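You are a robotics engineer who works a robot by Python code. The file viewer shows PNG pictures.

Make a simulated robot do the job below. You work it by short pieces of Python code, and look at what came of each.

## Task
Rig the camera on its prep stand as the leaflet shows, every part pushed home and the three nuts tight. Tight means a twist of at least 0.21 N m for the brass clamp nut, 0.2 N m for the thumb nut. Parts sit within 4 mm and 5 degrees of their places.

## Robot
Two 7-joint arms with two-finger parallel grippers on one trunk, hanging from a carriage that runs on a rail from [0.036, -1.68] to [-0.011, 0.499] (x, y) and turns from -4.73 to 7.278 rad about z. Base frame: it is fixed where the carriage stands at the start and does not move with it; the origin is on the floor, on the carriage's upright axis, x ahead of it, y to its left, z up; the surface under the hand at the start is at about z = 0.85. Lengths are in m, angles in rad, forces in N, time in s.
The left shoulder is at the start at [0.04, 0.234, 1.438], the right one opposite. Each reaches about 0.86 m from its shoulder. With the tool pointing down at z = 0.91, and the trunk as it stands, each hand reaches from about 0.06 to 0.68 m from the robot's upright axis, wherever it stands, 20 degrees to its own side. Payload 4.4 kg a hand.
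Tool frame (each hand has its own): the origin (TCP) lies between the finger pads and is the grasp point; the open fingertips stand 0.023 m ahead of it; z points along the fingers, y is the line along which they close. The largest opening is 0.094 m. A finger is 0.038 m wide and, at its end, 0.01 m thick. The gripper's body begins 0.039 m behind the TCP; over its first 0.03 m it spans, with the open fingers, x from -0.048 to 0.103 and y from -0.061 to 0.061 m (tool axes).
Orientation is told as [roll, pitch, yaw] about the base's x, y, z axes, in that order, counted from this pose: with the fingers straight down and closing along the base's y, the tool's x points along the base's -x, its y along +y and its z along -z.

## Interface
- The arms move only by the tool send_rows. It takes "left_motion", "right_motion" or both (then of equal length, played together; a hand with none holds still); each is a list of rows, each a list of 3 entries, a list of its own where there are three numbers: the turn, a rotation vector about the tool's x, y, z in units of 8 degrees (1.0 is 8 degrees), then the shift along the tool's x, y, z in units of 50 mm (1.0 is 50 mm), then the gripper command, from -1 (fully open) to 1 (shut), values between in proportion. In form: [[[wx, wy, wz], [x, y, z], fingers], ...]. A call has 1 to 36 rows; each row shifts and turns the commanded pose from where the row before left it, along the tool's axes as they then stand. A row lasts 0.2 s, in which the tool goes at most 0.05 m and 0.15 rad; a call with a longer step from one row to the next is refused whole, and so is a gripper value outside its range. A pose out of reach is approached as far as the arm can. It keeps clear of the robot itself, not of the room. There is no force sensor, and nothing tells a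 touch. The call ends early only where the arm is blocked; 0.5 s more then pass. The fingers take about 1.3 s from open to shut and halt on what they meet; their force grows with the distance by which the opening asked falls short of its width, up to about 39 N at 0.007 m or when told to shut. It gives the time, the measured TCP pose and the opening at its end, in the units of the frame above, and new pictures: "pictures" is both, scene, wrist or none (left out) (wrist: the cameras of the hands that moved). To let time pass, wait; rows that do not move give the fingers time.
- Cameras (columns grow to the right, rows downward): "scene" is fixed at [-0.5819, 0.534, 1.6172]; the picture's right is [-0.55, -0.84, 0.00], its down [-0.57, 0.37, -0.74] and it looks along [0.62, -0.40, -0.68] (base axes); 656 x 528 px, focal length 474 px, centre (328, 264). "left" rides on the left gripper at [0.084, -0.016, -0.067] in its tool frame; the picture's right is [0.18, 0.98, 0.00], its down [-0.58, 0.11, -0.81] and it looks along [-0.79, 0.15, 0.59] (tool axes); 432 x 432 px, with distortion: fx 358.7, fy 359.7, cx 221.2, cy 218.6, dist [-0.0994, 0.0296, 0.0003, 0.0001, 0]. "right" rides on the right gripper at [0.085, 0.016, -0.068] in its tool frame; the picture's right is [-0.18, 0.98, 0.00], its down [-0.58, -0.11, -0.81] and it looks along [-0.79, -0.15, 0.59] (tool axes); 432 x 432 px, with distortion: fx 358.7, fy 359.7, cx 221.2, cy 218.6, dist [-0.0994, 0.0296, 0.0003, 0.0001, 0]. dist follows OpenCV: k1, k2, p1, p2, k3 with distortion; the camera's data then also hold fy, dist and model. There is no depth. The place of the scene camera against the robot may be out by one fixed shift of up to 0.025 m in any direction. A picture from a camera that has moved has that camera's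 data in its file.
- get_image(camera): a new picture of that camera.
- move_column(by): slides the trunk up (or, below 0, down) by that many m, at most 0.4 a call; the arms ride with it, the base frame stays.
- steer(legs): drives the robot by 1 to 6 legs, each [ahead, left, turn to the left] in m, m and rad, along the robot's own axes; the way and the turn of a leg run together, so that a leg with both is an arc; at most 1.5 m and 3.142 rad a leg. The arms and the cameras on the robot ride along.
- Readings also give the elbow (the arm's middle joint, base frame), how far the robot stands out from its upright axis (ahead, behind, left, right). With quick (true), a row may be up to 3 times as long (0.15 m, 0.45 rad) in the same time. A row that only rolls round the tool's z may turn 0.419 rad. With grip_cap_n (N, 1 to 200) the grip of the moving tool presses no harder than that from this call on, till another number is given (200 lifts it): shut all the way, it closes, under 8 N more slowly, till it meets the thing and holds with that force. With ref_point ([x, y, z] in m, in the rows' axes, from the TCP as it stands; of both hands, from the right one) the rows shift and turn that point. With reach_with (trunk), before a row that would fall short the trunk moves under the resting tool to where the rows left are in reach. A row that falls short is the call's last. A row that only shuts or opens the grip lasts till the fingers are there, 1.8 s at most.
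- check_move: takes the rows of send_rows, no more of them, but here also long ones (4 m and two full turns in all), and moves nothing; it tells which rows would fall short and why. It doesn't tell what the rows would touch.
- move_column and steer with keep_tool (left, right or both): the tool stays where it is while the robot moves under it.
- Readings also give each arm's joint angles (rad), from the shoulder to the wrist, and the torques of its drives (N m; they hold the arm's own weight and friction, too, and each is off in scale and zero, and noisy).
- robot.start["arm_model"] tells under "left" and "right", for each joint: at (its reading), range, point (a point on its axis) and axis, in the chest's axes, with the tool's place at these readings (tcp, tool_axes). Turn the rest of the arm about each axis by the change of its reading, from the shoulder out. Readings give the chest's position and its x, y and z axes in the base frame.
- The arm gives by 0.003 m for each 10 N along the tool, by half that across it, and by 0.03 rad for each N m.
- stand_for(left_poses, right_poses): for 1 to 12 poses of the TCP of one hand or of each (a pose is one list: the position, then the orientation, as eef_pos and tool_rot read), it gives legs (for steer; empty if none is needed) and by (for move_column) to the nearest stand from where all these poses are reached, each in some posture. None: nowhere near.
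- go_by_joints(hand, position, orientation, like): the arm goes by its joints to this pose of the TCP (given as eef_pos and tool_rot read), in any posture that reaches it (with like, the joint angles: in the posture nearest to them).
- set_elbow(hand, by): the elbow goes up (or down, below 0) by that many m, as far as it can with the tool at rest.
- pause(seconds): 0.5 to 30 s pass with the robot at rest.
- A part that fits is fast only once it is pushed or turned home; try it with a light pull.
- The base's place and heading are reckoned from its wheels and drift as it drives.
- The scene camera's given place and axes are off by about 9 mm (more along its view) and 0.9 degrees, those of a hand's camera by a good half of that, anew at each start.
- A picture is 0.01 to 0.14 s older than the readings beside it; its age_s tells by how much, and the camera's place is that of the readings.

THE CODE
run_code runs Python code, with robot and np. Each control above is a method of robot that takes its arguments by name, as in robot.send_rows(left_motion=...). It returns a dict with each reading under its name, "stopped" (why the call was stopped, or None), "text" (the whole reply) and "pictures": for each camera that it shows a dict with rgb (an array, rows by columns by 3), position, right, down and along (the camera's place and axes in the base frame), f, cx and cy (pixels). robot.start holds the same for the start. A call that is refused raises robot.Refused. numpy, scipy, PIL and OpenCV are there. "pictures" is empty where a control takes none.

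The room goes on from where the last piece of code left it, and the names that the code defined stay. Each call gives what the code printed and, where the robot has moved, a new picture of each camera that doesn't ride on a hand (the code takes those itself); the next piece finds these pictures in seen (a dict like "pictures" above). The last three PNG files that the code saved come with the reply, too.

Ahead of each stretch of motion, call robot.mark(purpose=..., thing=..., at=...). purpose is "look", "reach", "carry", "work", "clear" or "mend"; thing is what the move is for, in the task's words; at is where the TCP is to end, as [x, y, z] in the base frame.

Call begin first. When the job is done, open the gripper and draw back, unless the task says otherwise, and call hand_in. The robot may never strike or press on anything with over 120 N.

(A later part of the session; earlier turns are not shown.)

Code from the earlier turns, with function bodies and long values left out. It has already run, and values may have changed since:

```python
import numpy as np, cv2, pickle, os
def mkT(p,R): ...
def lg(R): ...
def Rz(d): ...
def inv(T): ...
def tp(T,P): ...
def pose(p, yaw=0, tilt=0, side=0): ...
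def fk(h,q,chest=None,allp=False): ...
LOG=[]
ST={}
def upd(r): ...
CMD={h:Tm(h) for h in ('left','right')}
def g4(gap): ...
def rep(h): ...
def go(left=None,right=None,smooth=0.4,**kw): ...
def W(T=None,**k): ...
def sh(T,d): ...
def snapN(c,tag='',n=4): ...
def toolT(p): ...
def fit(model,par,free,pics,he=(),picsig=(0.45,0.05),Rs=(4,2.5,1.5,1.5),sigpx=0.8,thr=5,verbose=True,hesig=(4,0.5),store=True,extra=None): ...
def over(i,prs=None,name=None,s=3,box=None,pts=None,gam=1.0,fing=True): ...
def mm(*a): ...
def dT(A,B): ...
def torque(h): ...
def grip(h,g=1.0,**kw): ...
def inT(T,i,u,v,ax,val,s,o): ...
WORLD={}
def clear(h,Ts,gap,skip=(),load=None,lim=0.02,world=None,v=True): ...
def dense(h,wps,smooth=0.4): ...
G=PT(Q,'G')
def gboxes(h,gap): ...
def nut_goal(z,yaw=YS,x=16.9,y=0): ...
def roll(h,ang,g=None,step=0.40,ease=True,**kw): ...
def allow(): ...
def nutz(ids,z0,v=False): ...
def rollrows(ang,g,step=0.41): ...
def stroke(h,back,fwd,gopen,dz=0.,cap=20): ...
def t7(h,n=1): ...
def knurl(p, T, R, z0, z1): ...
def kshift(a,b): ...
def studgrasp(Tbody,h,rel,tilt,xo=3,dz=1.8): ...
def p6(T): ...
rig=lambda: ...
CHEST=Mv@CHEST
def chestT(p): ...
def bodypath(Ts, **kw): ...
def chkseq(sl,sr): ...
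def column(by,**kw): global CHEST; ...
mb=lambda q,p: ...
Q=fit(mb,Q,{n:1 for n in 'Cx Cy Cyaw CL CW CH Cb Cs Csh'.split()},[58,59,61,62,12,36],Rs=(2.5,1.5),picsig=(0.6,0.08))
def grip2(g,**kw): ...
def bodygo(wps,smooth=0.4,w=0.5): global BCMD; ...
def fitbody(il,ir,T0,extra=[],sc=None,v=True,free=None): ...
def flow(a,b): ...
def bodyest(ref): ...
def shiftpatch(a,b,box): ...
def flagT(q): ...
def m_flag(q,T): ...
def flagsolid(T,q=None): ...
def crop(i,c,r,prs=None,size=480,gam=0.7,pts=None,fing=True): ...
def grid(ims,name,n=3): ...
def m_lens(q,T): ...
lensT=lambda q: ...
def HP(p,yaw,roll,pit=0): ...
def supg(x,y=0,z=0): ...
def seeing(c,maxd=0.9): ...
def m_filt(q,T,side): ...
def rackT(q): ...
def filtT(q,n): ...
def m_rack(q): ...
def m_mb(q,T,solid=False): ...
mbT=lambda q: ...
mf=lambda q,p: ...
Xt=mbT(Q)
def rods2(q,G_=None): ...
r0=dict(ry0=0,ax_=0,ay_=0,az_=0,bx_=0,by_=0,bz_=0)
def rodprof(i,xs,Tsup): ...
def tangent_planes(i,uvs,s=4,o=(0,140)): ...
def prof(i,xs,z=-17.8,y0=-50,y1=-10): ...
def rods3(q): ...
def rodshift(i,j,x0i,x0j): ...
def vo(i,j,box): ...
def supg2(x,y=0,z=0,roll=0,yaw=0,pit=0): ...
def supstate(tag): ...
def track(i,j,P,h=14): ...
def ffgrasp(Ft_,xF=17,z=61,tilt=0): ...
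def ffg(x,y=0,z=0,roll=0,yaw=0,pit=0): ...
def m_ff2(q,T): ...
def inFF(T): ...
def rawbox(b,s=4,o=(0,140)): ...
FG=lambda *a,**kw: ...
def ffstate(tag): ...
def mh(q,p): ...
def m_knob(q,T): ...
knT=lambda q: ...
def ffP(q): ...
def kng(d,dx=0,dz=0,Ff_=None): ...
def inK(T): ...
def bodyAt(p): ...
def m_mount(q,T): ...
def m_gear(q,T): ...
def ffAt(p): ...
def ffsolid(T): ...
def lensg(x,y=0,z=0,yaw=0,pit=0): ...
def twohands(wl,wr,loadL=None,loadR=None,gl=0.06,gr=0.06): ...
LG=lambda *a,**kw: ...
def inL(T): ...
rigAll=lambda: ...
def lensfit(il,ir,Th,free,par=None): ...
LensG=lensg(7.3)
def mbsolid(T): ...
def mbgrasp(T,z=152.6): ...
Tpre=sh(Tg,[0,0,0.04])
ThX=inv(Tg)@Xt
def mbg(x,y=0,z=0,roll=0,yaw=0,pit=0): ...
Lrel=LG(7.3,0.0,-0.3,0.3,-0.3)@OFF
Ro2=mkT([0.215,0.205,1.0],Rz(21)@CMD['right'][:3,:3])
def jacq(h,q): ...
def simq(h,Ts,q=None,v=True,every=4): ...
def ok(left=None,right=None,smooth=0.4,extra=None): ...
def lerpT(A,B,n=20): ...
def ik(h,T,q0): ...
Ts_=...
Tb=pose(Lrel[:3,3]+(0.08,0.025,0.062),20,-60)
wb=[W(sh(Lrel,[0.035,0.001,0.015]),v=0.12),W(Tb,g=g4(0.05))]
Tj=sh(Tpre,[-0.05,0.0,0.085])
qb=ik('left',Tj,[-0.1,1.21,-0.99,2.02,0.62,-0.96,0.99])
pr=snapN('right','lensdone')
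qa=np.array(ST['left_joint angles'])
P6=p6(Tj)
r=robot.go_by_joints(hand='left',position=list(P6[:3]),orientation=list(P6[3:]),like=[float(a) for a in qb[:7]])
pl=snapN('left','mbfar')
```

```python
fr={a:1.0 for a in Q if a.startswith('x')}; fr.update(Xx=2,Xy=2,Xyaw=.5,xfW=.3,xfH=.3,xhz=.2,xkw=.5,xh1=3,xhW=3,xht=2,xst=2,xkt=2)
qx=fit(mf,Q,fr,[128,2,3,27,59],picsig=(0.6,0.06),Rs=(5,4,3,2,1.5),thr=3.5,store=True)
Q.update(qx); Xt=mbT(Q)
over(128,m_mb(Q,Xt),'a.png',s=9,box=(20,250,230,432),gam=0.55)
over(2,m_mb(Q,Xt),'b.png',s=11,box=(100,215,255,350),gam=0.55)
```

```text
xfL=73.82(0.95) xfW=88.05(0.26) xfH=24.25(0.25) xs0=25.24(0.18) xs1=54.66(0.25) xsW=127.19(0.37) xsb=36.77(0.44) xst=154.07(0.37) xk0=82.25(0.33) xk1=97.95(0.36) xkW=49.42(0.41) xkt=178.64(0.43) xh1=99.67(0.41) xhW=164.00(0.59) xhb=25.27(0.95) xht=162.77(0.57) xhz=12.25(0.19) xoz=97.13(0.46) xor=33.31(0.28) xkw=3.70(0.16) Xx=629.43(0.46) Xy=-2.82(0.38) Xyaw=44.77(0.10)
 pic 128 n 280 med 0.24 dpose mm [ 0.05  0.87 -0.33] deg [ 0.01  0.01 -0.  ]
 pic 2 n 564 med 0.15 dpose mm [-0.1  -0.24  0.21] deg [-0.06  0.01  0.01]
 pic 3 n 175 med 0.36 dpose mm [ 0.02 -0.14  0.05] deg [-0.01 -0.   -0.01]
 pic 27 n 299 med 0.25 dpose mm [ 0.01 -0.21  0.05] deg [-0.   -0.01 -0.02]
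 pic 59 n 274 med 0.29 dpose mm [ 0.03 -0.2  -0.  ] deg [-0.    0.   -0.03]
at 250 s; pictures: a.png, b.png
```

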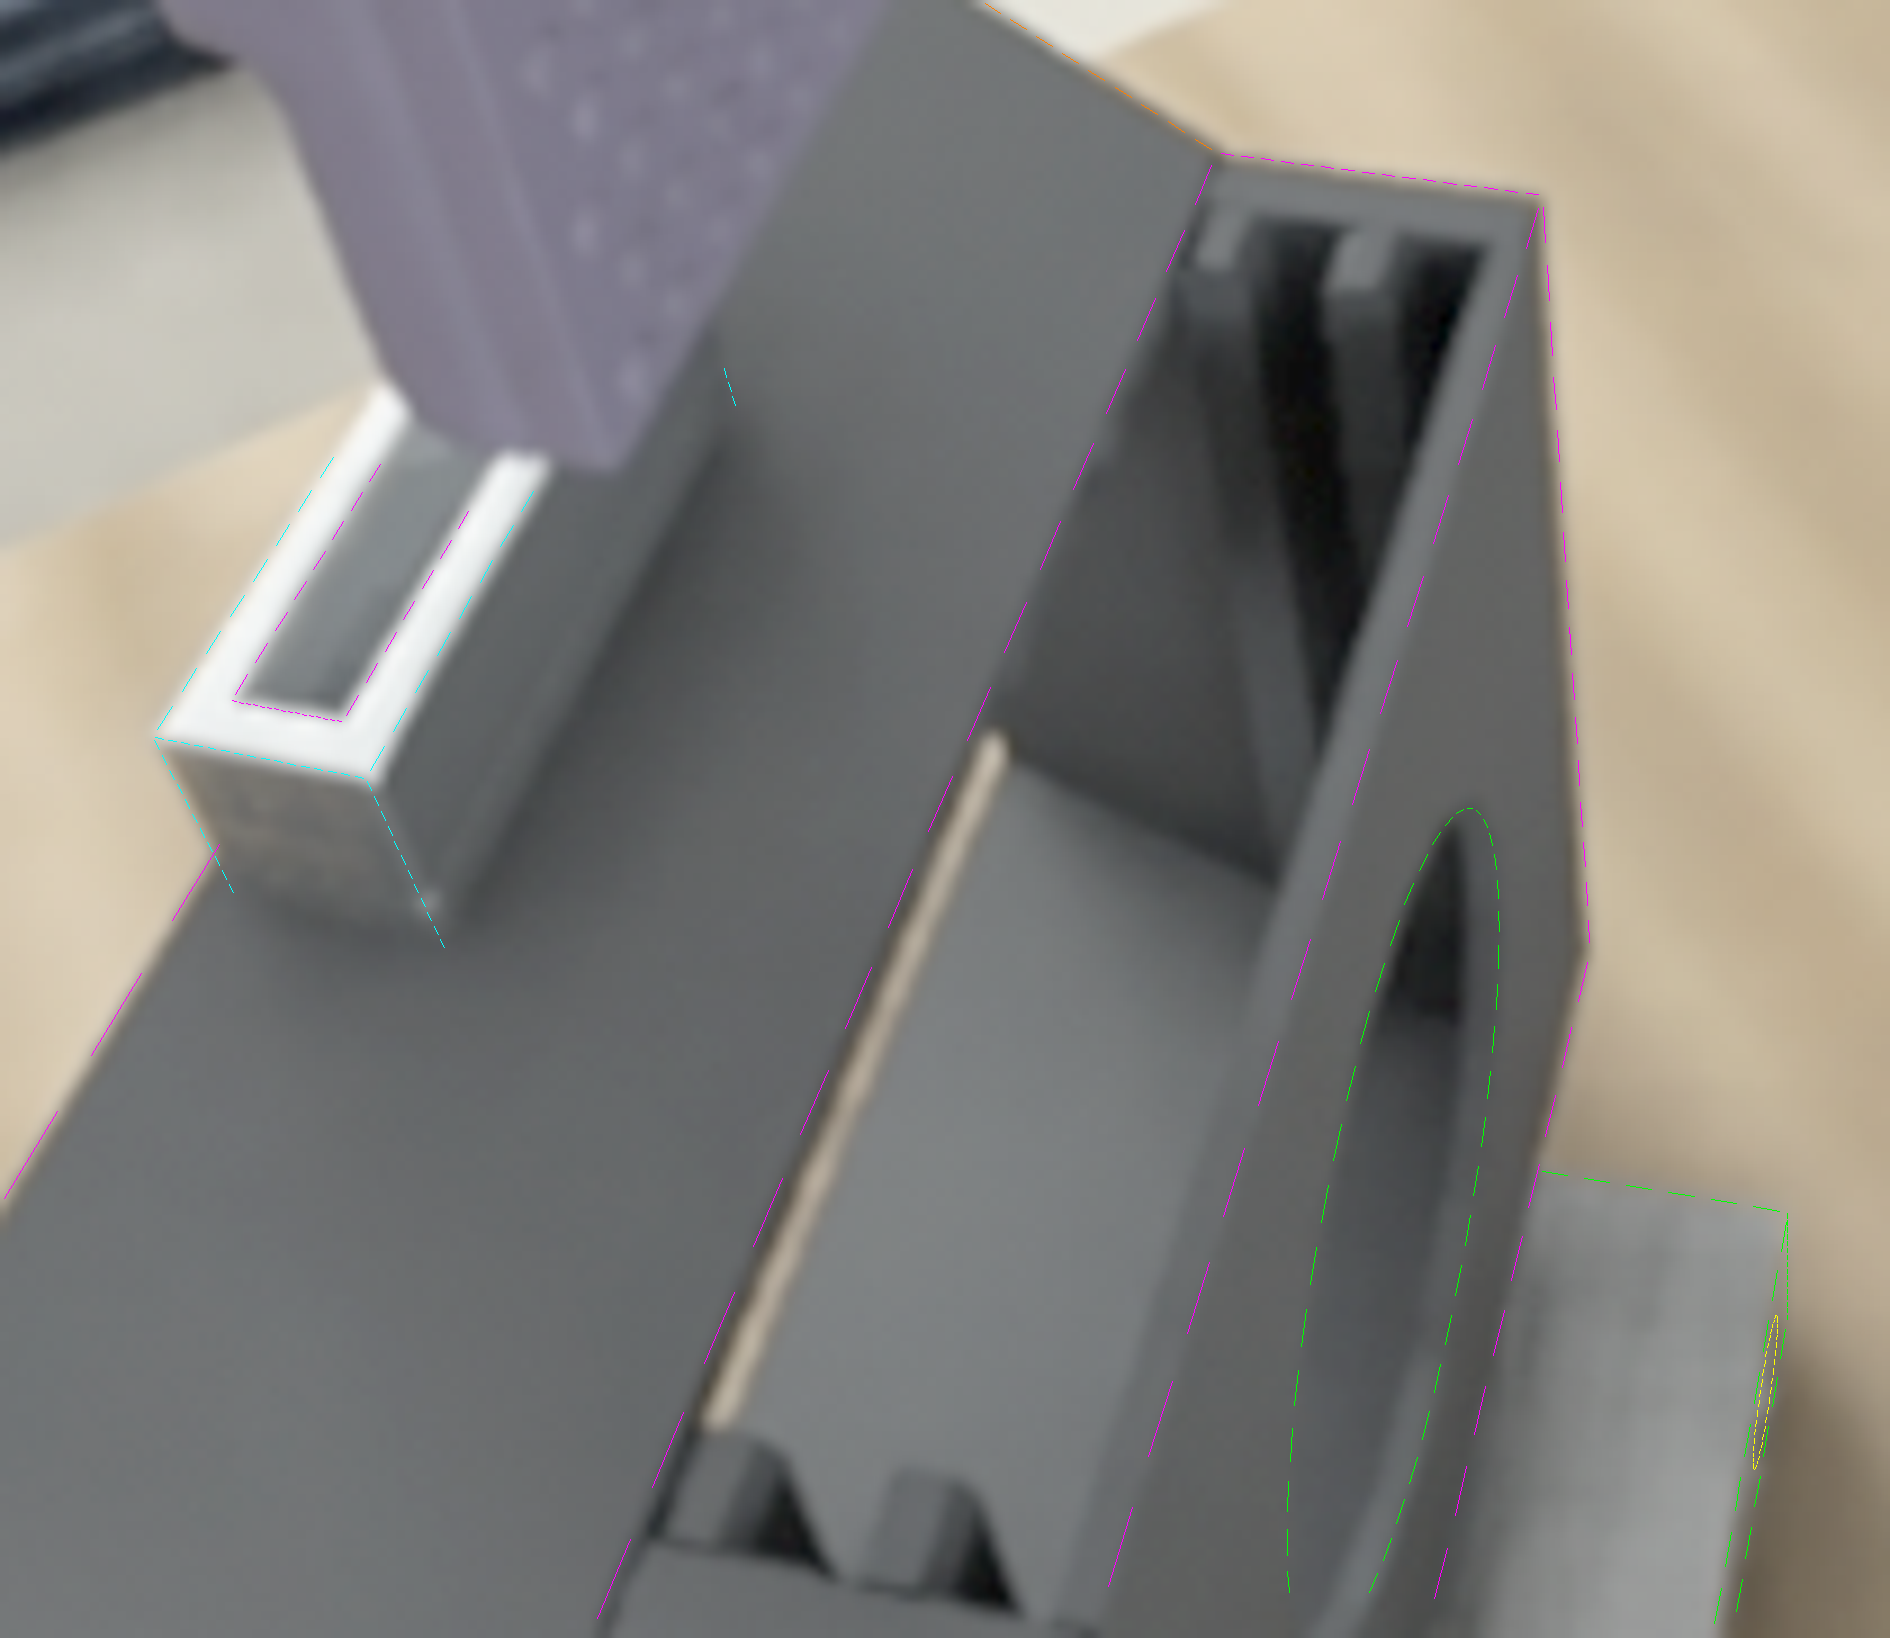

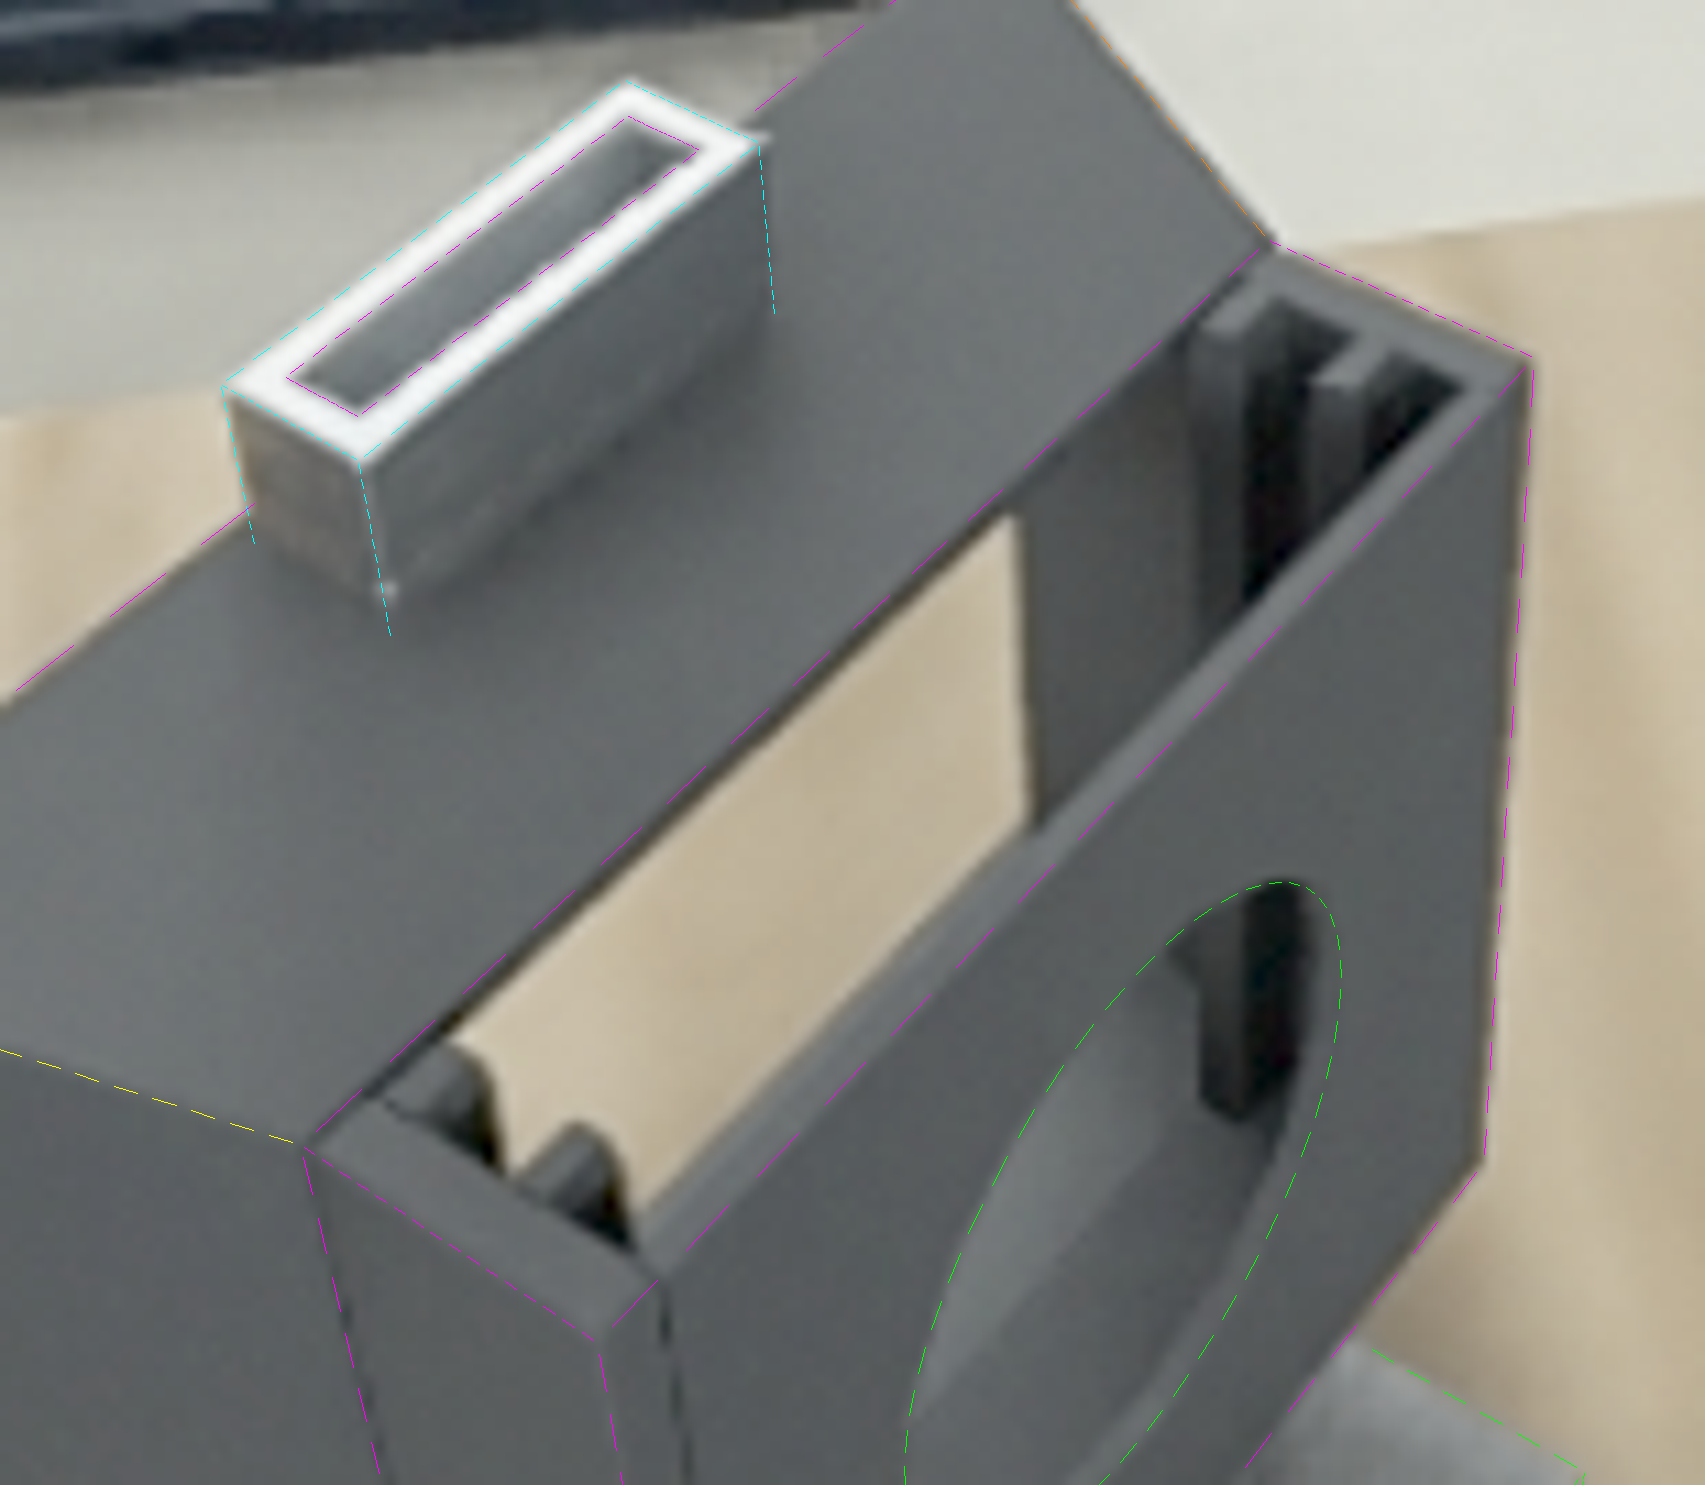

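```python
o=(20,250)
for n,uv in dict(rear_in_far=(1488,245),ribM_far_r=(1392,235),ribM_far_f=(1345,230),ribM_tip_r=(1383,292),ribM_tip_f=(1330,287),ribF_far_r=(1250,213),ribF_tip_r=(1232,272),ribF_tip_f=(1190,265),rear_in_mid=(1310,780),rear_in_near=(1055,1612),ribMn_r=(925,1595),ribMn_f=(858,1585),ribMn_tr=(950,1470),ribMn_tf=(898,1465),ribFn_r=(730,1555),ribFn_f=(665,1540),ribFn_tr=(765,1437)).items(): print(n,inT(Xt,128,*uv,2,Q['xst'],9,o))
print('rib sides lower', [inT(Xt,128,*uv,1,-50,9,o) for uv in [(1255,330),(1190,320),(1330,340),(1395,335),(1300,600),(1232,590)]])
o=(100,215)
for n,uv in dict(rear_in_far=(1462,385),ribM_r=(1395,350),ribM_f=(1362,335),ribM_tr=(1350,390),ribM_tf=(1312,378),ribF_r=(1272,298),ribF_tr=(1232,338),ribF_tf=(1198,322),near_in=(635,1248),near_in2=(385,1103)).items(): print(n,inT(Xt,2,*uv,2,Q['xst'],11,o))
print('rib sides lower', [inT(Xt,2,*uv,1,-50,11,o) for uv in [(1245,400),(1190,400),(1307,450),(1362,440),(1243,1118),(1200,1098)]])
```

```text
rear_in_far [ 28.5 -57.1 154.1]
ribM_far_r [ 36.9 -56.8 154.1]
ribM_far_f [ 41.  -56.6 154.1]
ribM_tip_r [ 36.  -50.3 154.1]
ribM_tip_f [ 40.5 -50.  154.1]
ribF_far_r [ 49.7 -57.1 154.1]
ribF_tip_r [ 49.2 -50.2 154.1]
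ribF_tip_f [ 52.9 -50.3 154.1]
rear_in_mid [ 28.8  -3.  154.1]
rear_in_near [ 27.9  56.1 154.1]
ribMn_r [ 35.9  56.7 154.1]
ribMn_f [ 40.   56.9 154.1]
ribMn_tr [ 37.   49.3 154.1]
ribMn_tf [ 40.3  49.6 154.1]
ribFn_r [ 48.3  56.9 154.1]
ribFn_f [ 52.6  56.8 154.1]
ribFn_tr [ 49.   49.7 154.1]
rib sides lower [array([ 47.8, -50. , 147.4]), array([ 53.6, -50. , 147.5]), array([ 41.1, -50. , 147.4]), array([ 35.2, -50. , 149.2]), array([ 47.3, -50. , 110.6]), array([ 53.9, -50. , 110.5])]
rear_in_far [ 28.8 -56.7 154.1]
ribM_r [ 36.3 -57.3 154.1]
ribM_f [ 39.9 -57.3 154.1]
ribM_tr [ 36.7 -50.4 154.1]
ribM_tf [ 40.4 -49.8 154.1]
ribF_r [ 49.6 -56.9 154.1]
ribF_tr [ 49.5 -50.2 154.1]
ribF_tf [ 53.3 -50.3 154.1]
near_in [ 28.4  56.  154.1]
near_in2 [ 52.3  57.1 154.1]
rib sides lower [array([ 47.9, -50. , 147.4]), array([ 54.1, -50. , 144.2]), array([ 41. , -50. , 144.8]), array([ 35. , -50. , 149.2]), array([ 47.9, -50. ,  42.4]), array([ 53.6, -50. ,  41.7])]
at 250 s; pictures: none, as the robot has not moved
```

```python
def mbgrasp(T,z=152.8): return T@pose(mm(26.9,0,z),-90)
WORLD['matte']=mbsolid(Xt); Tg=mbgrasp(Xt); Tpre=sh(Tg,[0,0,0.036])
wl=[W(sh(Tpre,[-0.004,0,0.03]),g=g4(0.016),v=0.1),W(Tpre,v=0.08)]
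wr=[W(sh(CMD['right'],[0.04,0.045,-0.01]),v=0.12),W(Ro2,v=0.12)]
clear('left',dense('left',wl)[:5],0.078,lim=0.04); print(ok(wl+[W(Tg),W(sh(Tg,[0,0,0.08])),W(mbg(207)@inv(ThX)),W(mbg(86)@inv(ThX))],wr))
robot.mark(purpose='reach',thing='matte box',at=Tpre[:3,3].tolist())
go(wl,wr)
pl=snapN('left','mbpre'); pr=snapN('right','obsrods'); print(pl['id'],dT(toolT(pl),CMD['left']))
over(pl,m_mb(Q,Xt),'a.png',s=4,gam=0.7); over(pr,rigAll()+m_lens(Q,LensG),'b.png',s=4)
```

```text
clear: tip+/matte 19.5, fin+/matte 39.7
(True, 'every row is in reach')
left pos [0.6465 0.0162 1.0393] err mm [-2.   0.1  0.7] deg [-0.04  0.2   0.08] gap 0.0158 q [ 0.02  1.43 -0.9   1.4   1.57 -0.68  0.68]
right pos [0.2164 0.2017 0.9995] err mm [ 1.4 -3.3 -0.5] deg [-0.01 -0.4  -0.17] gap 0.094 q [-0.13  0.04 -1.32  1.23 -0.24  0.41  1.68]
129 (array([-2.  ,  0.17,  0.38]), array([0.02, 0.14, 0.09]))
at 252 s; pictures: scene, a.png, b.png
```

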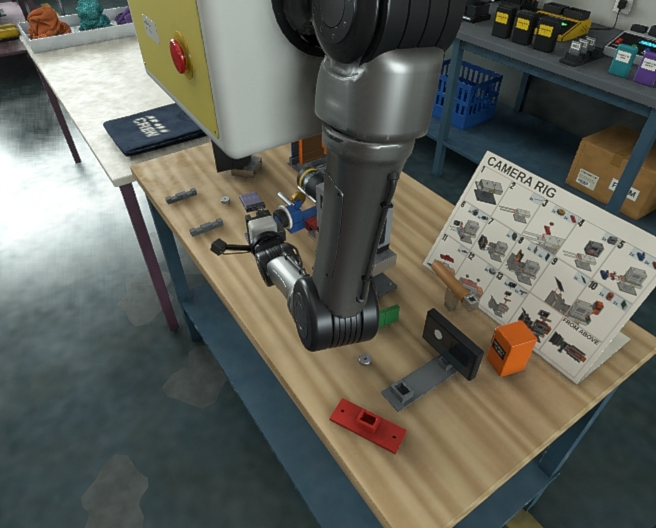

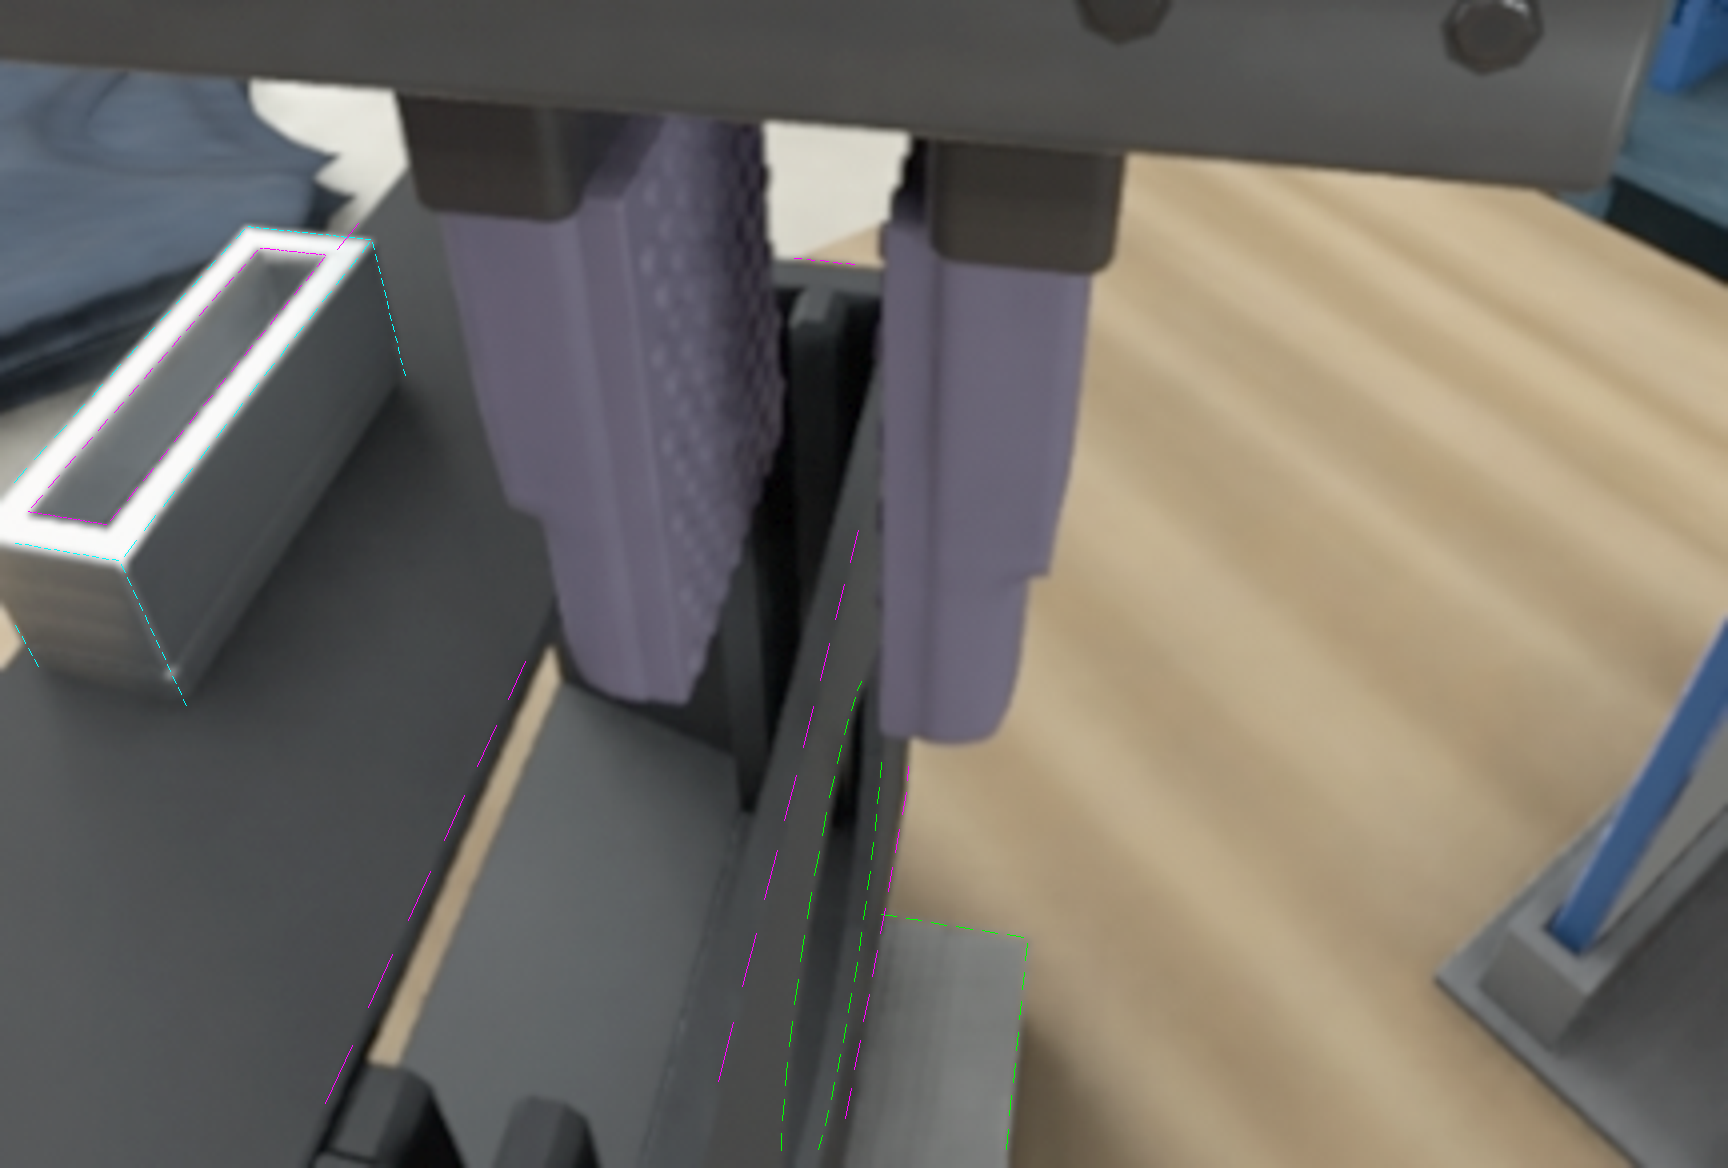

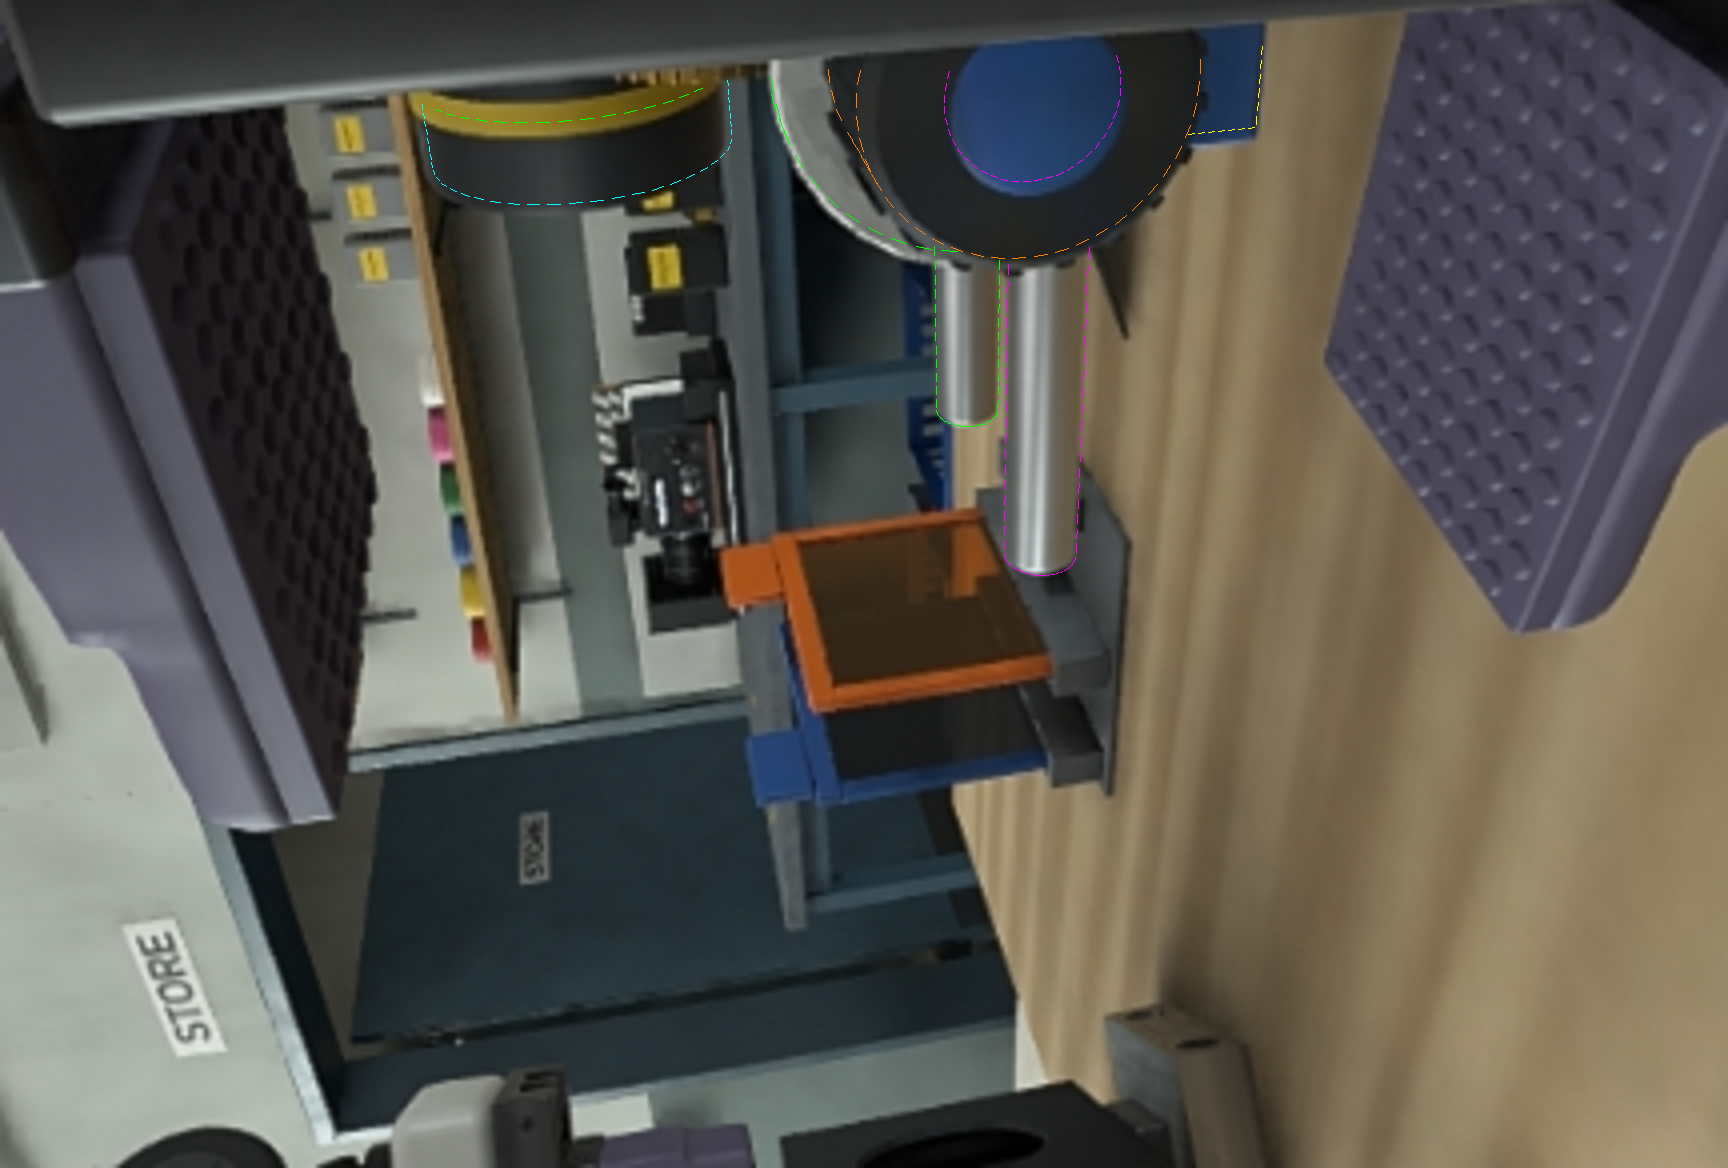

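```python
q=fit(mf,Q,dict(Xx=2,Xy=2,Xyaw=.3),[129],picsig=None,Rs=(3,2,1.5),thr=3.5,store=False); Xt2=mbT(q); print(dT(Xt2,Xt))
Tg=mbgrasp(Xt2); OFF=inv(toolT(LOG[129]))@CMD['left']; Tc=Tg@OFF; Tc[:3,3]=Tg[:3,3]+0.6*(Tc[:3,3]-Tg[:3,3])
robot.mark(purpose='reach',thing='matte box',at=Tg[:3,3].tolist())
go([W(Tc,v=0.06)]); t0L=torque('left'); grip('left',1.0)
pl=snapN('left','mbgrip'); pr=snapN('right','mbgrip'); print(pl['id'],dT(toolT(pl),Tg))
q2=fit(mf,q,dict(Xx=2,Xy=2,Xyaw=.3),[pl['id']],picsig=None,Rs=(4,3,2,1.5),thr=3.5,store=False)
over(pl,m_mb(Q,mbT(q2)),'a.png',s=4,gam=0.7)
print(tp(inv(mbT(q2)),toolT(pl)[:3,3])*1e3)
```

```text
Xx=629.35(0.15) Xy=-2.95(0.16) Xyaw=44.97(0.13)
 pic 129 n 204 med 0.32 dpose mm [0. 0. 0.] deg [0. 0. 0.]
(array([-0.08, -0.13,  0.  ]), array([0. , 0. , 0.2]))
left pos [0.6495 0.0173 1.0024] err mm [-0.1  1.3  0. ] deg [-0.06  0.14 -0.14] gap 0.0158 q [-0.01  1.33 -0.84  1.28  1.54 -0.7   0.62]
left gap 0.0028
131 (array([-0.79,  1.3 ,  0.32]), array([-0.38, -0.21, -0.04]))
Xx=629.51(0.16) Xy=-2.52(0.09) Xyaw=44.88(0.14)
 pic 131 n 67 med 0.39 dpose mm [0. 0. 0.] deg [0. 0. 0.]
[ 26.8448   1.3273 153.1191]
at 254 s; pictures: scene, a.png
```

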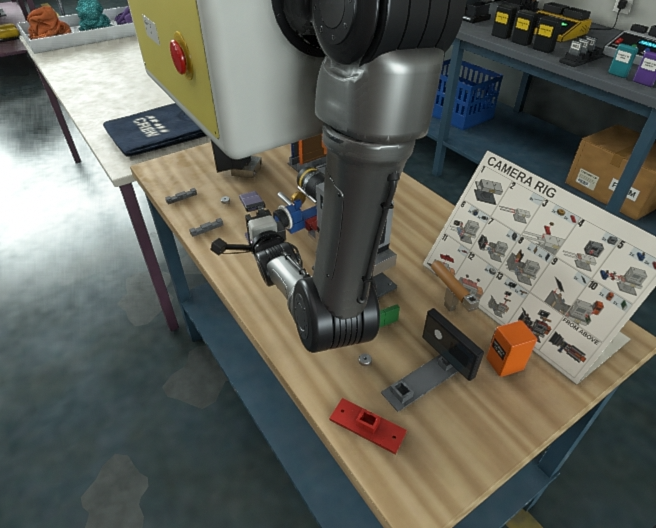

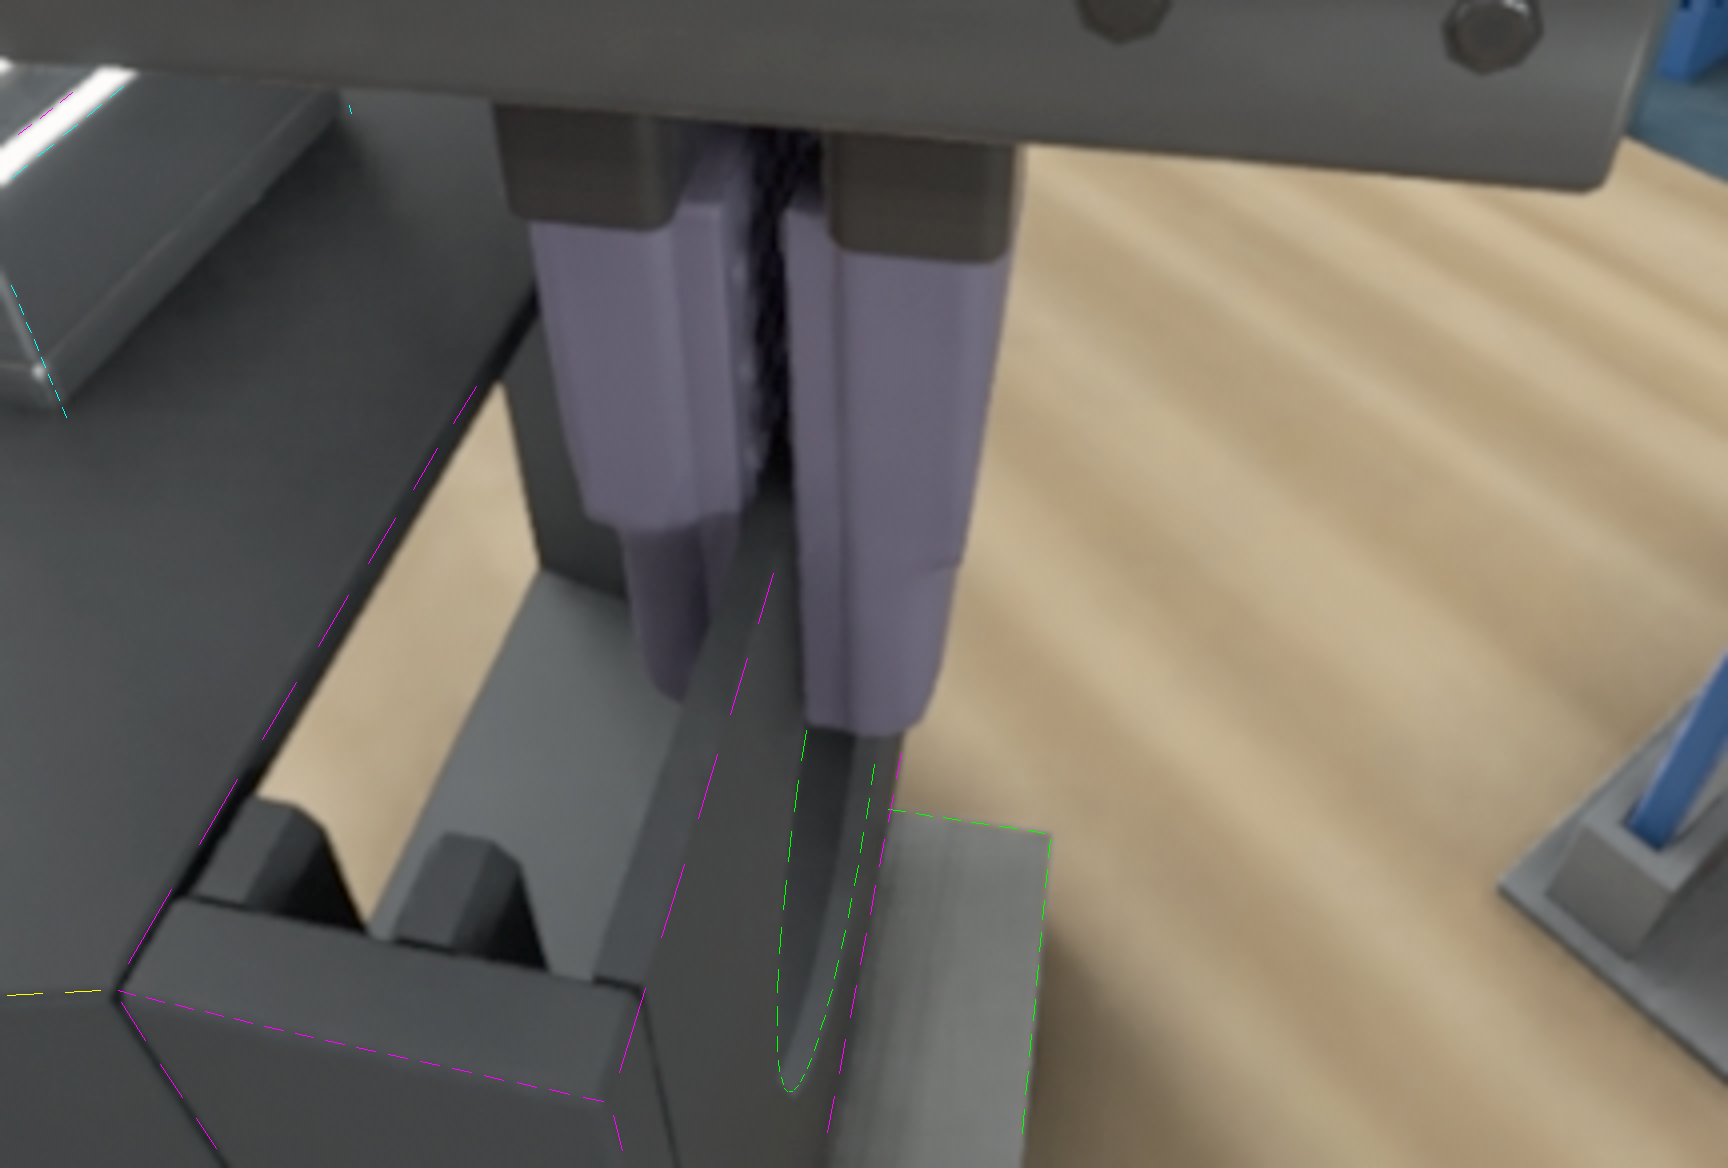

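```python
ThX=inv(toolT(LOG[131]))@mbT(q2)
XG=lambda *a,**kw: mbg(*a,**kw)@inv(ThX)
T0=CMD['left']; Ts=XG(206,-0.5,0.5)
wl=[W(sh(T0,[-0.004,0.002,0.035]),v=0.08),W(mkT([0.53,0.03,1.085],Rz(-25)@T0[:3,:3]),v=0.15),W(XG(235,-0.5,2),v=0.15),W(Ts,v=0.05)]
clear('left',dense('left',wl)[2:],0.003,skip=('matte',),load=mbsolid(ThX),lim=0.04); twohands(wl,None,mbsolid(ThX),None,0.003,0.094); print(ok(wl+[W(XG(86))]))
robot.mark(purpose='carry',thing='matte box',at=Ts[:3,3].tolist())
go(wl)
pl=snapN('left','mbstage'); pr=snapN('right','mbstage'); print(pl['id'],pr['id'],dT(toolT(pl),CMD['left'])); t0L=torque('left')
def inX(T):
    X=inv(G)@T@mkT(mm(0,0,12.2),np.eye(3)); return np.round(X[:3,3]*1e3+[0,0,17.8],2),np.round(np.degrees(lg(X[:3,:3])),2)
print(inX(toolT(pl)@ThX))
rN={**r0,'ax_':-.7,'bx_':-.7,'ay_':-.5,'by_':-1.0,'az_':-1,'bz_':-1}
over(pl,m_mb(Q,toolT(pl)@ThX)+rods2(rN),'a.png',s=4,gam=0.7); over(pr,m_mb(Q,toolT(pl)@ThX)+rods3(rN),'b.png',s=4,gam=0.7)
```

```text
clear: LOAD/rods 6.0, LOAD/table 28.2
hands apart [100, 100, 100, 100, 100, 100, 100, 100, 100, 100, 100, 100, 100, 100, 100, 100]
(True, 'every row is in reach')
left pos [0.3822 0.0393 1.0859] err mm [0.2 1.1 0.9] deg [-0.1   0.11  0.12] gap 0.0028 q [-0.02  1.36 -0.86  2.19  0.79 -1.05  0.96]
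133 134 (array([0.6 , 0.99, 0.42]), array([-0.09,  0.04,  0.08]))
(array([206.52,   0.21,   0.94]), array([-0.09,  0.05,  0.08]))
at 257 s; pictures: scene, a.png, b.png
```

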